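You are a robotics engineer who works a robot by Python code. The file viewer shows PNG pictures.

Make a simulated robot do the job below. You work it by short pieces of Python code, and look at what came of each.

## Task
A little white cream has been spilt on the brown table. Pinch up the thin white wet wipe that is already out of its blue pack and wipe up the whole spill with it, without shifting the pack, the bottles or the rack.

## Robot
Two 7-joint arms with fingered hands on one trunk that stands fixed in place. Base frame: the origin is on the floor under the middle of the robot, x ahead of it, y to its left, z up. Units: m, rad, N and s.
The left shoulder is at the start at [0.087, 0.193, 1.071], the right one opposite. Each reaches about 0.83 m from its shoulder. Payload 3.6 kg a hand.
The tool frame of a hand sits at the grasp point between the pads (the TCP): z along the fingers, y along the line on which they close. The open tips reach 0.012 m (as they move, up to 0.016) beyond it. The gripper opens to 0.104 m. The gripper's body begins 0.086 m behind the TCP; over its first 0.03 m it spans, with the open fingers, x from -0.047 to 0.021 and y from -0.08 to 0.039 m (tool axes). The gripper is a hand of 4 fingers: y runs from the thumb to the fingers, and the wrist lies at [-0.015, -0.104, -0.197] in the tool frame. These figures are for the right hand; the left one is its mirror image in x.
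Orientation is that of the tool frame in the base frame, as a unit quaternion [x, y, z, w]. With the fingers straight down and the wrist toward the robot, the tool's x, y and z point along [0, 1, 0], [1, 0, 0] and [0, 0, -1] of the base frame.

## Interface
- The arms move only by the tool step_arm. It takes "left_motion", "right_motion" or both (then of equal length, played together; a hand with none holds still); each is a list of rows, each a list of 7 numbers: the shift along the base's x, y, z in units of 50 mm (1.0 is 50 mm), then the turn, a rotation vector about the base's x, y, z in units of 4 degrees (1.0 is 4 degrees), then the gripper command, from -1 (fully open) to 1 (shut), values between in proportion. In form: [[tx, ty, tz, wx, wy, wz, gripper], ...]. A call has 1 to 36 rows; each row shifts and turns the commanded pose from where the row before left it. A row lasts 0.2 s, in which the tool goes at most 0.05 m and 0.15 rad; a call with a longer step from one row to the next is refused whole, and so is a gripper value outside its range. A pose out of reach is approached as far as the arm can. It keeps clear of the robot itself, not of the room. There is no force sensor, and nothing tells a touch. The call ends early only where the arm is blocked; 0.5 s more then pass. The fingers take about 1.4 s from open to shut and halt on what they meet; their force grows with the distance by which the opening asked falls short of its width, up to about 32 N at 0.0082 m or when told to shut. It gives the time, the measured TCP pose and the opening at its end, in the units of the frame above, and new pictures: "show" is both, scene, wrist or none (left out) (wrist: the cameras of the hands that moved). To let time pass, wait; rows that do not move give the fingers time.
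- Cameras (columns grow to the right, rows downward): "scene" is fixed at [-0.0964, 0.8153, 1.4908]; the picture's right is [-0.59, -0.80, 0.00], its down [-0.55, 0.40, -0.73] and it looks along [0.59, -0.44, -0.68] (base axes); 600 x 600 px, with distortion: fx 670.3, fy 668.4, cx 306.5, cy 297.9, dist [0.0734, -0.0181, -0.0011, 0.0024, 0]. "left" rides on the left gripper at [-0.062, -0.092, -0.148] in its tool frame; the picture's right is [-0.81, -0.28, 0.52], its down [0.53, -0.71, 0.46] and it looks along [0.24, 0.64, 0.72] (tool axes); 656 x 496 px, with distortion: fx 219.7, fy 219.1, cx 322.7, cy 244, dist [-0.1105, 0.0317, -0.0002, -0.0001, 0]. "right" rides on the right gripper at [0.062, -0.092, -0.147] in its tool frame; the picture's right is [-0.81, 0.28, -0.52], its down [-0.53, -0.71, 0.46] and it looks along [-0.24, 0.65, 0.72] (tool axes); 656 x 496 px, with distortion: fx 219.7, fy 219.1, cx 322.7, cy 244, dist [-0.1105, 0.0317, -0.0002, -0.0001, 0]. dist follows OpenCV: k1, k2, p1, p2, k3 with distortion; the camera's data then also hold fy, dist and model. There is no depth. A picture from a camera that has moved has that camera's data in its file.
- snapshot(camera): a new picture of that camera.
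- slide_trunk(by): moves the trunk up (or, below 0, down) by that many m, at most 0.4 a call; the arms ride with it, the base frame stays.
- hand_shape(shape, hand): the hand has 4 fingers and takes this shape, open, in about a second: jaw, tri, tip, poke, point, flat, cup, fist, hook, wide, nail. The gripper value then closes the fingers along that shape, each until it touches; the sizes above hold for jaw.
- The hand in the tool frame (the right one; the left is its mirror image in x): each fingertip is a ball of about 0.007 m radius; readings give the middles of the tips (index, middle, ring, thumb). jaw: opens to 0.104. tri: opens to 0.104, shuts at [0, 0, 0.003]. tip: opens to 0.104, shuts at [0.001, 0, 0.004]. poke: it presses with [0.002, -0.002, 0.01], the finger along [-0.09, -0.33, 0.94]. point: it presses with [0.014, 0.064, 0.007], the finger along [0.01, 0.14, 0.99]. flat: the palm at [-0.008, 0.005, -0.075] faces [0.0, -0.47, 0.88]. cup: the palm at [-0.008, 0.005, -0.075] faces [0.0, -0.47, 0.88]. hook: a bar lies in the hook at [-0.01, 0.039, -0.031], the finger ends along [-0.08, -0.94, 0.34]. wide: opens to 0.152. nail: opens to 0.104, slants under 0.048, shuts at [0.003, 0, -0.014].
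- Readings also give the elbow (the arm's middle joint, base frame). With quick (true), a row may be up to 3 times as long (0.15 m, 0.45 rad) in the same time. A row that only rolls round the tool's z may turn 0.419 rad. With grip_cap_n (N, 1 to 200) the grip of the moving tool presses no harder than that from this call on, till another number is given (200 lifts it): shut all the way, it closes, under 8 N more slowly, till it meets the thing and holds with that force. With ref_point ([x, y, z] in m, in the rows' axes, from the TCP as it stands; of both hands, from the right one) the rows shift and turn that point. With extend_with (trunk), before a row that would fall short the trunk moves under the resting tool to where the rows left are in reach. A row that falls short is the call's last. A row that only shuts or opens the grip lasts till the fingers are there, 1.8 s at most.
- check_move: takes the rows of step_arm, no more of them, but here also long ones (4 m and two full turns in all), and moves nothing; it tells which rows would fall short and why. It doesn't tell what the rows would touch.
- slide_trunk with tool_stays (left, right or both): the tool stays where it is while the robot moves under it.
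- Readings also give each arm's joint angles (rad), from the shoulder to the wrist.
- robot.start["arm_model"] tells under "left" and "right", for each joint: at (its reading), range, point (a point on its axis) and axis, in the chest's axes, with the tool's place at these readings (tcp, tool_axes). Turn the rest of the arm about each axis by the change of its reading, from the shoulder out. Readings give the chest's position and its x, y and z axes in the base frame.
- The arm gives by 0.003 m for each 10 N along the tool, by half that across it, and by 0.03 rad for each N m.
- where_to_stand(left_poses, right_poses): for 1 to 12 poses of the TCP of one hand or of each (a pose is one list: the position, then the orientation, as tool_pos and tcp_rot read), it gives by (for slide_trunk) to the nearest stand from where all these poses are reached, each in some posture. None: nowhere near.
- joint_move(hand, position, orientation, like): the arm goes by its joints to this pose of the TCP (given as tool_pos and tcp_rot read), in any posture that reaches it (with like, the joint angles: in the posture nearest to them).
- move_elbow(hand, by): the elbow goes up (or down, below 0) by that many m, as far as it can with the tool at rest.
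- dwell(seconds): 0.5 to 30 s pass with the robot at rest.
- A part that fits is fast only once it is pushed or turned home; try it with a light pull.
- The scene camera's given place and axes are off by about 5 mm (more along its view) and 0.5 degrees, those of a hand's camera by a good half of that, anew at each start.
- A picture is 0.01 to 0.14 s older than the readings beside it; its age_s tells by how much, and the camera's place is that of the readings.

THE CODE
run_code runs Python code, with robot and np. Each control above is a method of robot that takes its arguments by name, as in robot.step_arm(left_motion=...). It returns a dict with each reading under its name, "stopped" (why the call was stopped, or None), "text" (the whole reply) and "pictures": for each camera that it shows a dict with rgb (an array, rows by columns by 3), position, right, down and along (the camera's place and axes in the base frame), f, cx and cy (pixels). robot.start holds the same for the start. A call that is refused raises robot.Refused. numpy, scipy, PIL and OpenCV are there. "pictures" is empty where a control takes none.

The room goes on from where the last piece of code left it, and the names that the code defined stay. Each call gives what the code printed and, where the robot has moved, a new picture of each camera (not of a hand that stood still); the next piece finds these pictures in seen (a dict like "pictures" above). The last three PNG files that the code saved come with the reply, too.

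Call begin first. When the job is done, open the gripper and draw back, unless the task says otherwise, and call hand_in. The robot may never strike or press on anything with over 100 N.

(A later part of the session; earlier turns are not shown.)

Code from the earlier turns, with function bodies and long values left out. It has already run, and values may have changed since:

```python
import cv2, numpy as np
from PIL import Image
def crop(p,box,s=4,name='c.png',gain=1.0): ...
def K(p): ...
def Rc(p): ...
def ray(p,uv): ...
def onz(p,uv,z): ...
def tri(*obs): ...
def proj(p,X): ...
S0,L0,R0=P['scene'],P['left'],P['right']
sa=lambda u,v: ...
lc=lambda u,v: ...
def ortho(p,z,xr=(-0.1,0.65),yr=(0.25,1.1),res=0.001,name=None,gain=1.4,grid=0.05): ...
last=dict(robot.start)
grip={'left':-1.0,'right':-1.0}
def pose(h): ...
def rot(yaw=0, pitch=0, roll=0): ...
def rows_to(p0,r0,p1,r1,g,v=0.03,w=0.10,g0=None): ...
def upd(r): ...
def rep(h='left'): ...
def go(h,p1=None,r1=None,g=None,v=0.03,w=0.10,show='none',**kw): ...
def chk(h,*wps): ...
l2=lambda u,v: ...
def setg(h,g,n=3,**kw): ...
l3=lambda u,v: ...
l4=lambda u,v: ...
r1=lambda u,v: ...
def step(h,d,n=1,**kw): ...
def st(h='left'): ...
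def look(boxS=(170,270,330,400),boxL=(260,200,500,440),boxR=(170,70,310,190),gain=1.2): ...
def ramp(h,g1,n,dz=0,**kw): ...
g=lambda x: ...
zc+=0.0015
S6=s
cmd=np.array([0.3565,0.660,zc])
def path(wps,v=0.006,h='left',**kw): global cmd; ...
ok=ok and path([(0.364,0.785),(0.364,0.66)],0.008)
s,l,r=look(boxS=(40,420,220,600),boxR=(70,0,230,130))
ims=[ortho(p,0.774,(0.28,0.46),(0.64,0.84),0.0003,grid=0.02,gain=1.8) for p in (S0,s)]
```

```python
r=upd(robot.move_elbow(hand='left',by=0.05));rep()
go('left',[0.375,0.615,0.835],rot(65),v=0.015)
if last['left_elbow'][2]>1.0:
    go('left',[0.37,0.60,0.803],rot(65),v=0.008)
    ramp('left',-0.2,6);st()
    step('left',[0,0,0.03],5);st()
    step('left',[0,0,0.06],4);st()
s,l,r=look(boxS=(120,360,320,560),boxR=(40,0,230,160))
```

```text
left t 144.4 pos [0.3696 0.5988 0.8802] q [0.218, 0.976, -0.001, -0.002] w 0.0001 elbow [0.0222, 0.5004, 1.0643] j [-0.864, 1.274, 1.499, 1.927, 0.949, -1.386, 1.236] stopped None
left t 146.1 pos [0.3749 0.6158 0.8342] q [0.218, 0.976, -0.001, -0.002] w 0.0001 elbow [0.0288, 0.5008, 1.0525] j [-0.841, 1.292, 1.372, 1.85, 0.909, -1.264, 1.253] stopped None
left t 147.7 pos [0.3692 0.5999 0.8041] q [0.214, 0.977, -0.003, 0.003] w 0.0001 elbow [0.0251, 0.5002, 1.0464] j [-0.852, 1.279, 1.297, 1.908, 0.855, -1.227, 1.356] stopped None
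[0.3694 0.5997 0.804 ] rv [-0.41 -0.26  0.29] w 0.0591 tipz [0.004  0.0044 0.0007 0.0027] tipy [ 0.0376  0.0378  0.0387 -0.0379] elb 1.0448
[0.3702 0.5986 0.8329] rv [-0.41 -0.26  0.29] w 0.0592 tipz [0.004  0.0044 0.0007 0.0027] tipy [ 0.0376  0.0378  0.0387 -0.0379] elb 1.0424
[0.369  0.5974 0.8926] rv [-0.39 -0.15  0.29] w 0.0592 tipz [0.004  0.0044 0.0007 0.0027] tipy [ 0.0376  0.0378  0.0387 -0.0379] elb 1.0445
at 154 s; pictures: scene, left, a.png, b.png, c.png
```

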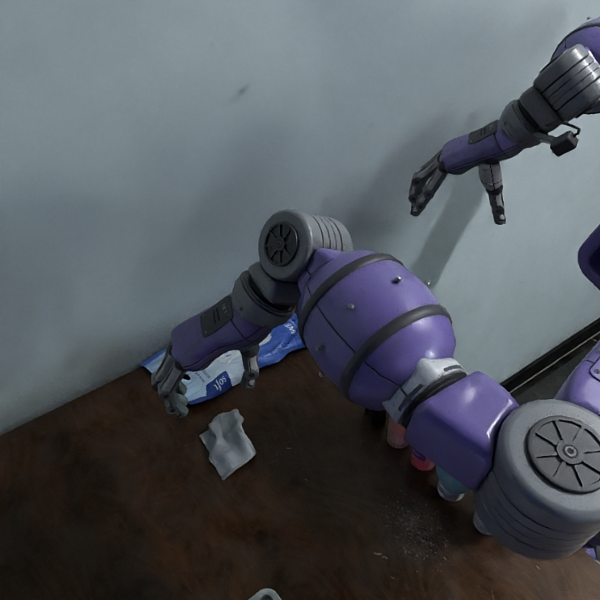

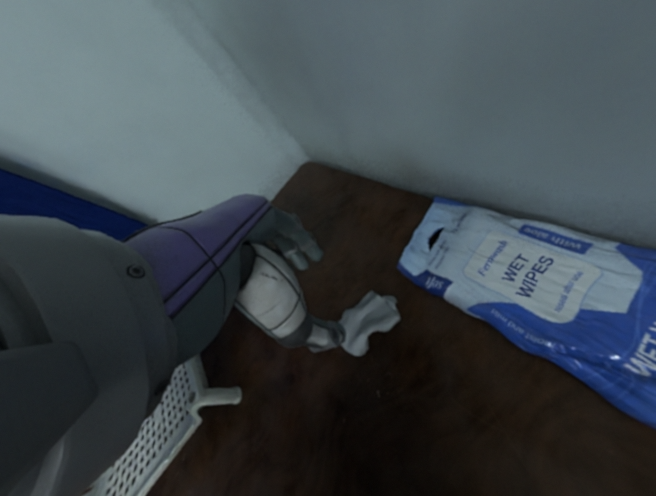

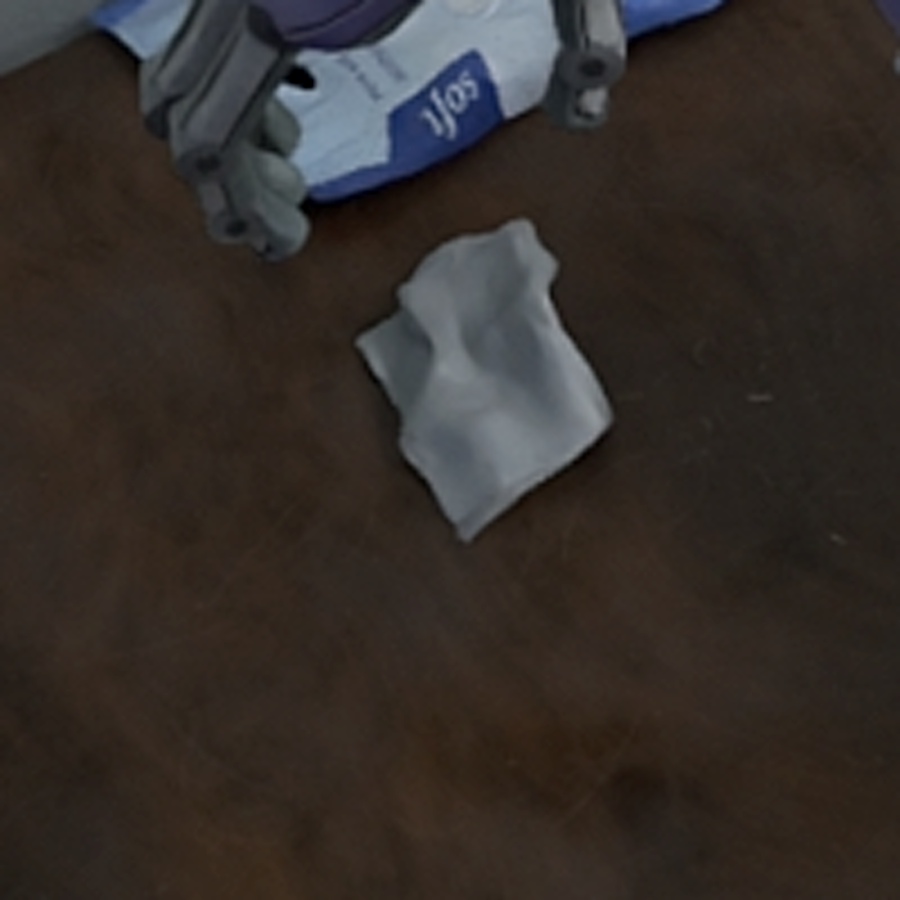

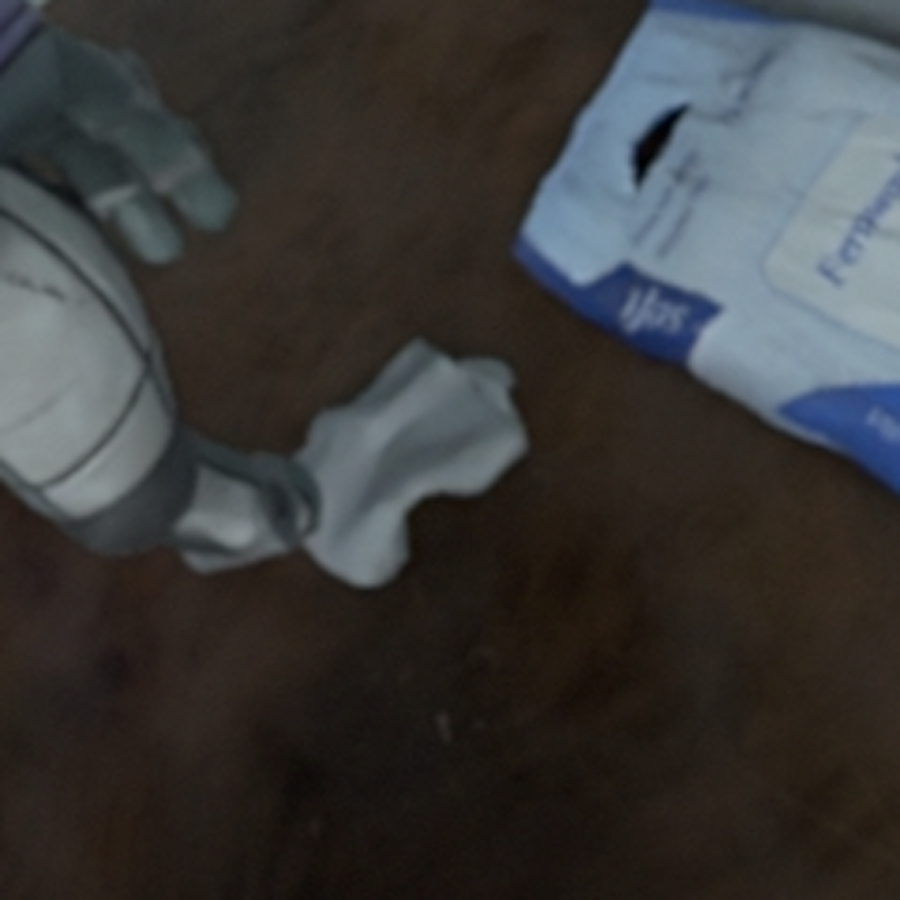

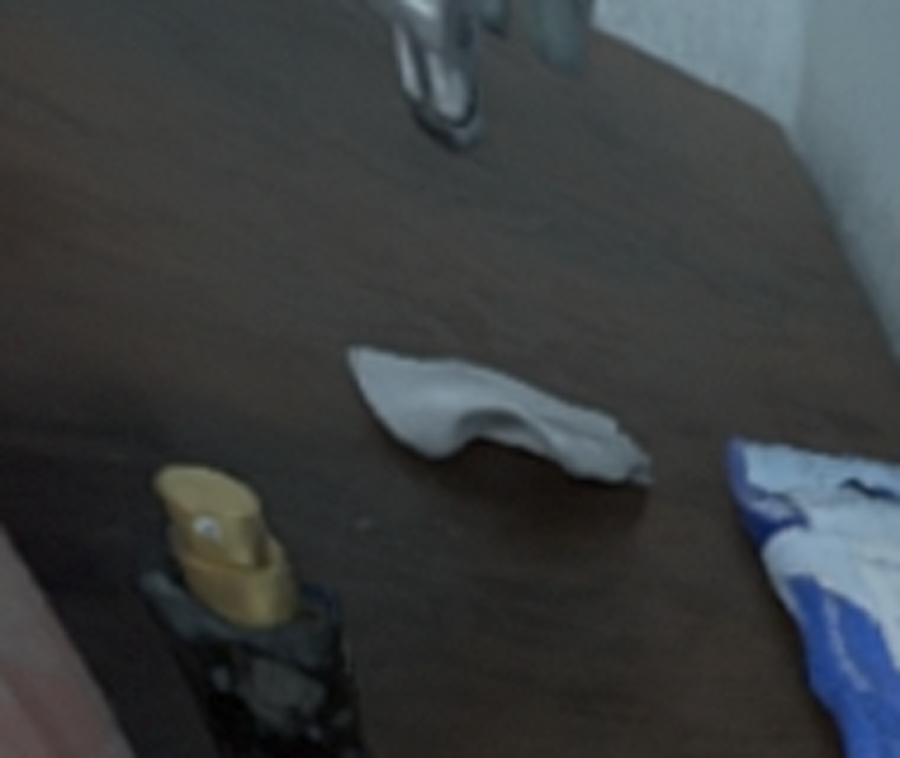

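```python
go('left',[0.33,0.80,0.89],rot(65),g=-1.0,v=0.025)
l=robot.snapshot(camera='left')['pictures']['left']
crop(l,(280,250,560,496),3.5,'a.png',1.7)
print(proj(l,[[0.36,0.74,0.774],[0.33,0.78,.774],[0.40,0.69,.774]]))
chk('left',([0.36,0.65,1.02],rot(45)),([0.40,0.45,1.04],rot(20)))
go('left',[0.36,0.65,1.02],rot(45))
go('left',[0.40,0.45,1.04],rot(20))
go('right',[0.42,0.0,0.98],rot(5))
upd(robot.dwell(seconds=2))
s=robot.snapshot(camera='scene')['pictures']['scene']
crop(np.vstack([S0['rgb'][280:600],s['rgb'][280:600]]),(0,0,600,640),2,'b.png',1.5)
```

```text
left t 156.3 pos [0.3303 0.8007 0.891 ] q [0.215, 0.977, 0.002, 0.002] w 0.0968 elbow [0.072, 0.5066, 1.06] j [-0.578, 1.421, 1.353, 1.023, 1.141, -1.101, 0.49] stopped None
[[429.20401443 328.789792  ]
 [383.89999488 326.99913752]
 [499.61485946 328.63133851]]
every row is in reach
left fingertips at the last pose, as now bent (base frame): [[0.458, 0.465, 1.037], [0.453, 0.481, 1.036], [0.447, 0.496, 1.04], [0.344, 0.431, 1.038]]
left t 159.9 pos [0.3614 0.6505 1.0205] q [0.384, 0.923, 0.0, -0.003] w 0.0968 elbow [0.0518, 0.5032, 1.0587] j [-0.456, 1.358, 1.665, 1.588, 1.134, -1.607, 0.438] stopped None
left t 162.1 pos [0.3987 0.45   1.0368] q [0.572, 0.82, 0.0, -0.001] w 0.0968 elbow [0.0733, 0.505, 1.065] j [-0.346, 1.431, 1.592, 2.082, 1.389, -1.679, 0.644] stopped None
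right t 164.4 pos [0.4212 0.0011 0.9789] q [0.677, 0.736, 0.005, -0.004] w 0.1036 elbow [0.3701, -0.3087, 1.1417] j [2.377, 0.468, -1.396, 2.283, -1.894, 1.738, -1.459] stopped None
at 168 s; pictures: scene, right, left, a.png, b.png
```

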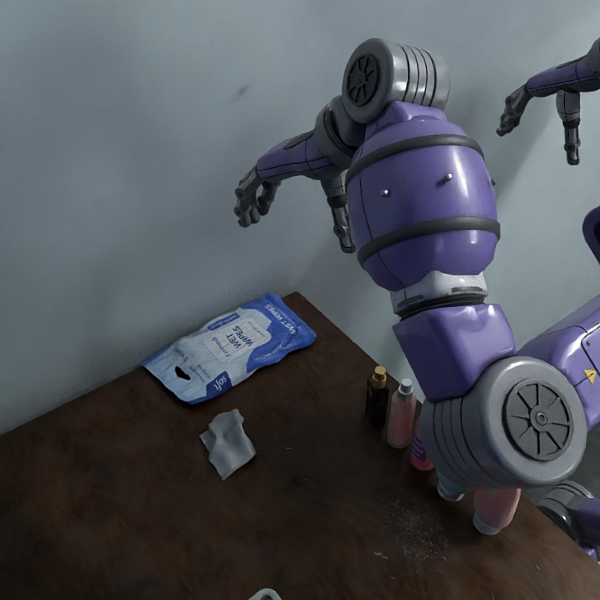

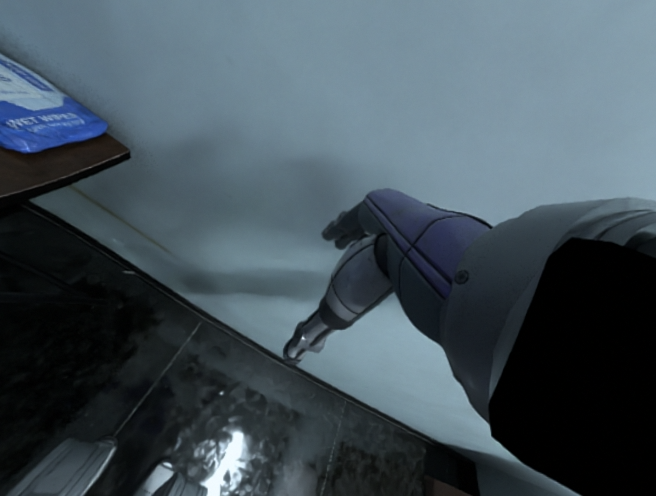

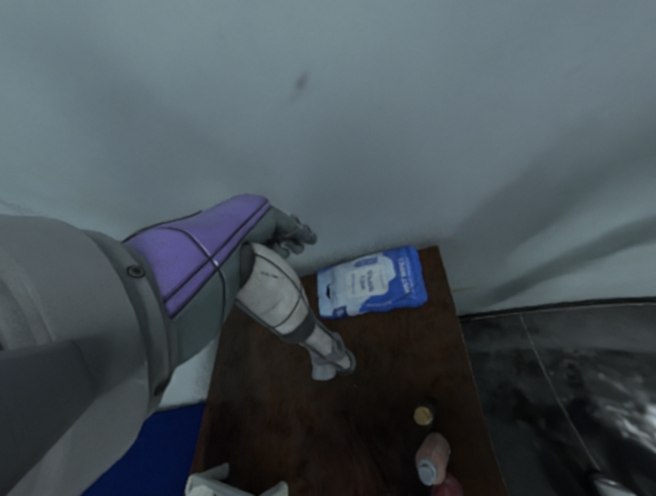

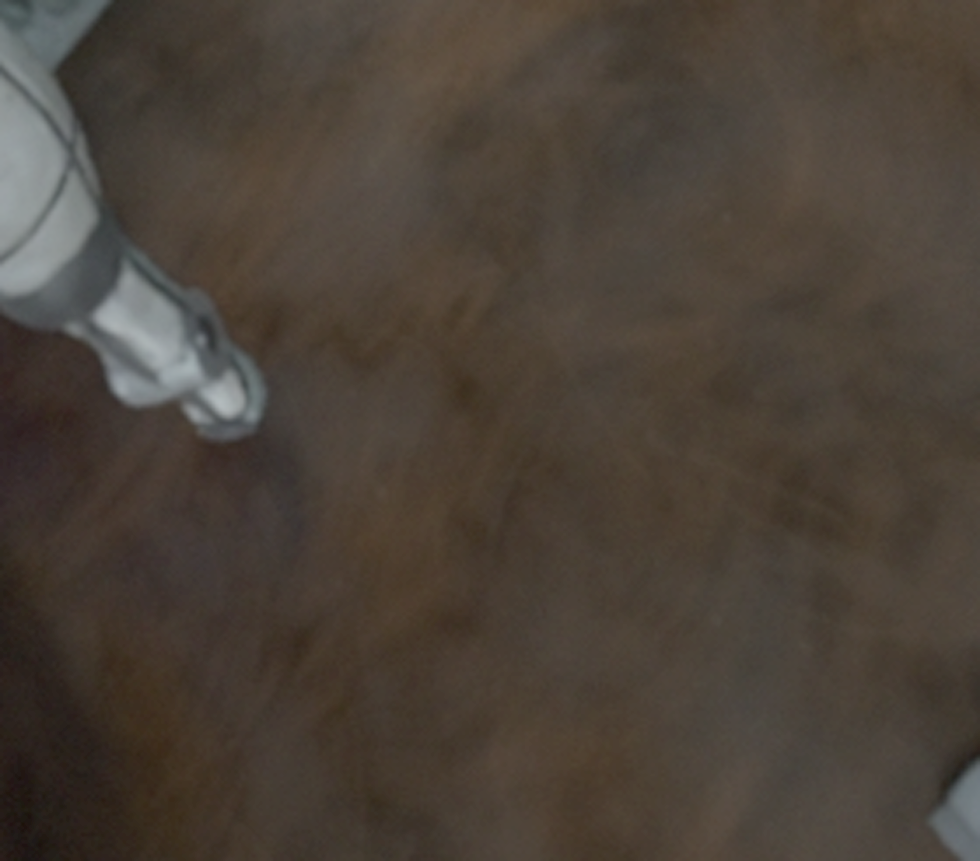

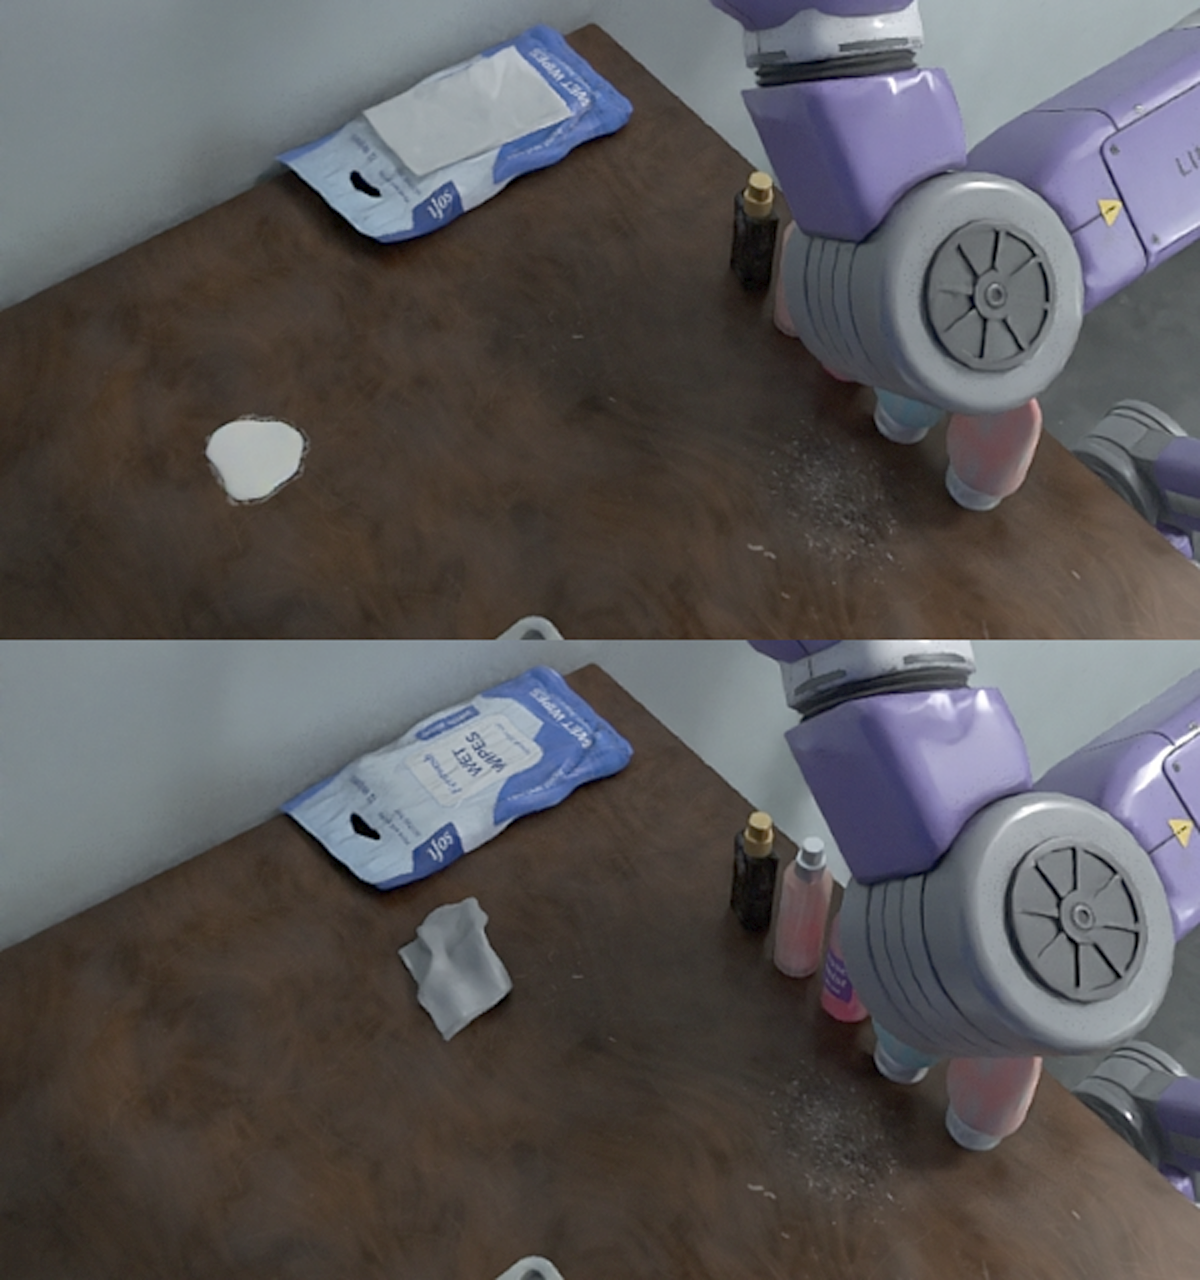

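```python
X=onz(S0,(418,530),0.774);print(X)
def campose(p,r):
    l0=seen['left'];p0,r0=pose('left');d=r*r0.inv()
    q=dict(l0);q['position']=np.array(p)+d.apply(l0['position']-p0)
    for k in ('right','down','along'):q[k]=d.apply(l0[k])
    return q
for p,rr in (([0.30,0.62,1.0],rot(65)),([0.25,0.66,0.98],rot(65)),([0.22,0.66,0.98],rot(45)),([0.20,0.64,0.98],rot(65))):
    print(p,proj(campose(p,rr),X))
chk('left',([0.34,0.62,1.02],rot(45)),([0.22,0.68,0.99],rot(55)))
```

```text
[0.13822136 0.48428966 0.774     ]
[0.3, 0.62, 1.0] [[401.71454321 504.95992996]]
[0.25, 0.66, 0.98] [[462.41798592 529.91197528]]
[0.22, 0.66, 0.98] [[537.10475876 470.66635454]]
[0.2, 0.64, 0.98] [[466.79353508 461.19524142]]
every row is in reach
left fingertips at the last pose, as now bent (base frame): [[0.26, 0.724, 0.988], [0.246, 0.734, 0.987], [0.234, 0.744, 0.991], [0.187, 0.631, 0.989]]
at 170 s; pictures: scene
```

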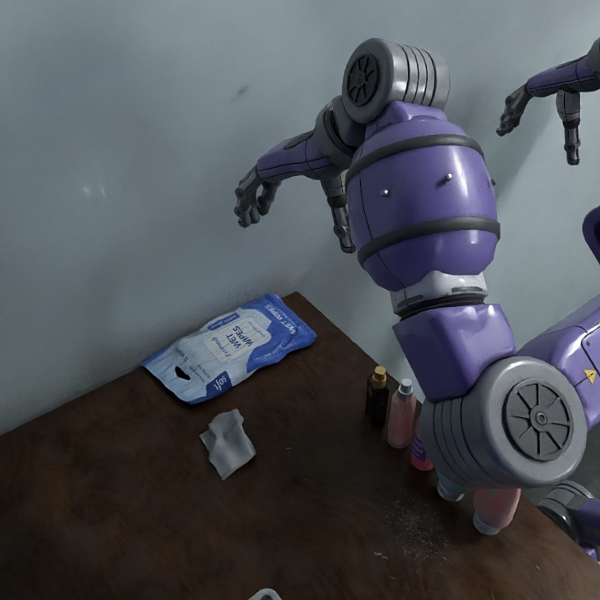

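```python
for p,rr in (([0.33,0.55,1.03],rot(100)),([0.30,0.55,1.03],rot(90)),([0.30,0.52,1.03],rot(70)),([0.32,0.55,1.03],rot(90,-15)),([0.32,0.55,1.03],rot(65,-15))):
    print(p,proj(campose(p,rr),X),end=' ');chk('left',(p,rr))
```

```text
[0.33, 0.55, 1.03] [[311.34715492 391.68310251]] left hand would fall short: row 8, 9, 10 (row 8: joint 1, 6 at its end (1 is at the shoulder); short by 0.011 m and 0.14 rad; another posture of the arm reaches the last pose; with extend_with the robot looks for a place from which the rows are in reach)
left fingertips at the last pose, as now bent (base frame): [[0.327, 0.609, 1.029], [0.31, 0.606, 1.027], [0.294, 0.604, 1.031], [0.341, 0.491, 1.029]]
[0.3, 0.55, 1.03] [[333.62684072 405.3339863 ]] left hand would fall short: row 9 (row 9: joint 1, 6 at its end (1 is at the shoulder); short by 0.015 m and 0.14 rad; another posture of the arm reaches the last pose; with extend_with the robot looks for a place from which the rows are in reach)
left fingertips at the last pose, as now bent (base frame): [[0.307, 0.609, 1.028], [0.29, 0.609, 1.027], [0.274, 0.61, 1.031], [0.301, 0.49, 1.029]]
[0.3, 0.52, 1.03] [[348.64647327 416.35472912]] every row is in reach
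left fingertips at the last pose, as now bent (base frame): [[0.327, 0.573, 1.029], [0.311, 0.579, 1.028], [0.297, 0.586, 1.032], [0.281, 0.464, 1.03]]
[0.32, 0.55, 1.03] [[316.83296389 369.86518666]] left hand would fall short: row 8, 9 (row 8: joint 1, 6 at its end (1 is at the shoulder); short by 0.004 m and 0.052 rad; another posture of the arm reaches the last pose; with extend_with the robot looks for a place from which the rows are in reach)
left fingertips at the last pose, as now bent (base frame): [[0.327, 0.606, 1.013], [0.31, 0.606, 1.012], [0.294, 0.608, 1.016], [0.321, 0.491, 1.045]]
[0.32, 0.55, 1.03] [[351.82997828 399.28752837]] every row is in reach
left fingertips at the last pose, as now bent (base frame): [[0.351, 0.598, 1.014], [0.335, 0.605, 1.013], [0.321, 0.614, 1.016], [0.296, 0.497, 1.045]]
at 174 s; pictures: scene
```

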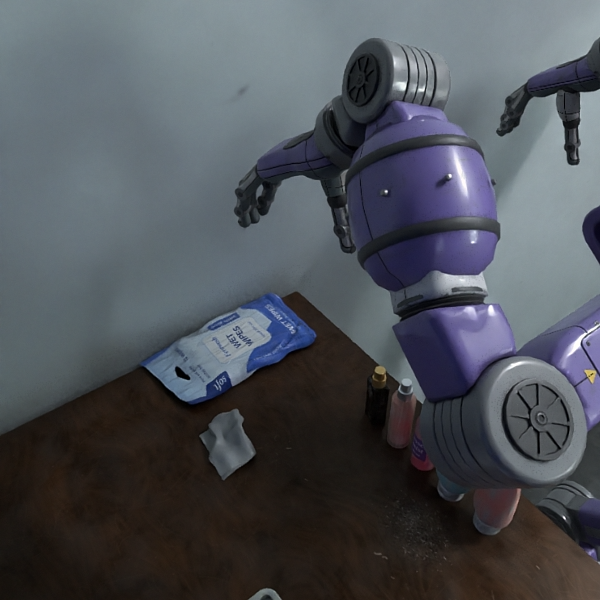

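```python
go('left',[0.32,0.55,1.03],rot(65,-15))
l=robot.snapshot(camera='left')['pictures']['left']
u=proj(l,X)[0].astype(int);print(u)
crop(l,(u[0]-130,u[1]-130,u[0]+130,min(496,u[1]+90)),4,'a.png',1.6)
go('left',[0.40,0.45,1.04],rot(20))
```

```text
left t 178.6 pos [0.3215 0.5499 1.0329] q [0.215, 0.968, -0.126, -0.023] w 0.0968 elbow [0.0527, 0.5037, 1.0819] j [-0.504, 1.368, 1.714, 1.85, 1.253, -2.018, 1.023] stopped None
[351 399]
left t 182.2 pos [0.3993 0.4512 1.041 ] q [0.576, 0.818, 0.0, -0.004] w 0.0968 elbow [0.0667, 0.5083, 1.0808] j [-0.438, 1.414, 1.609, 2.098, 1.375, -1.628, 0.642] stopped None
at 183 s; pictures: scene, left, a.png
```

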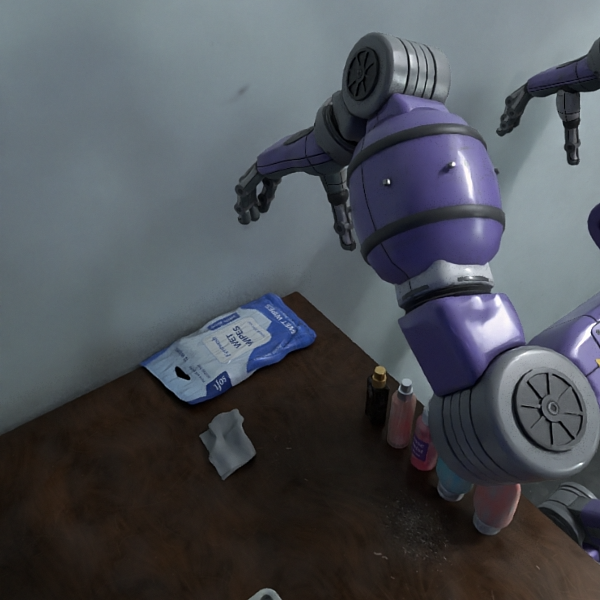

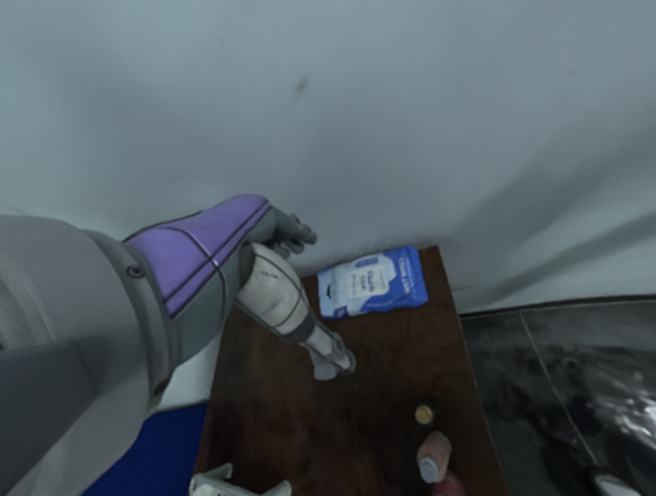

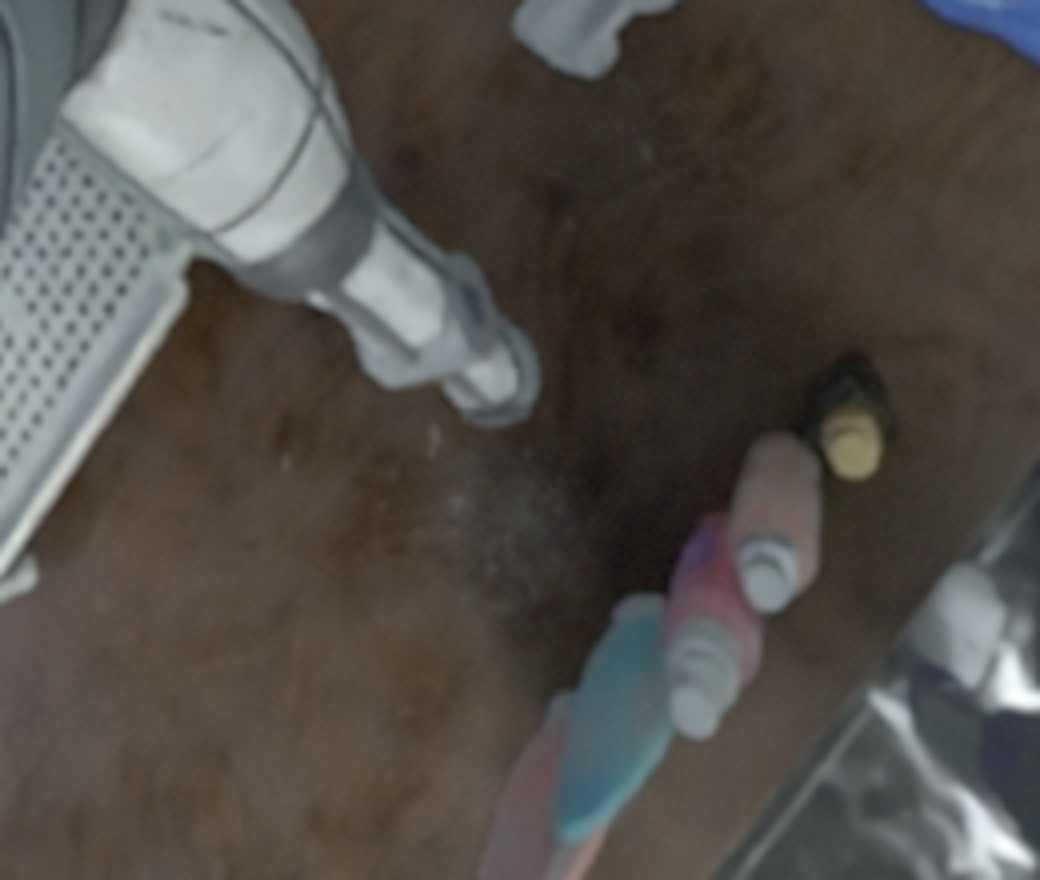

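Request:
hand_in()

```text
Handed in.
```

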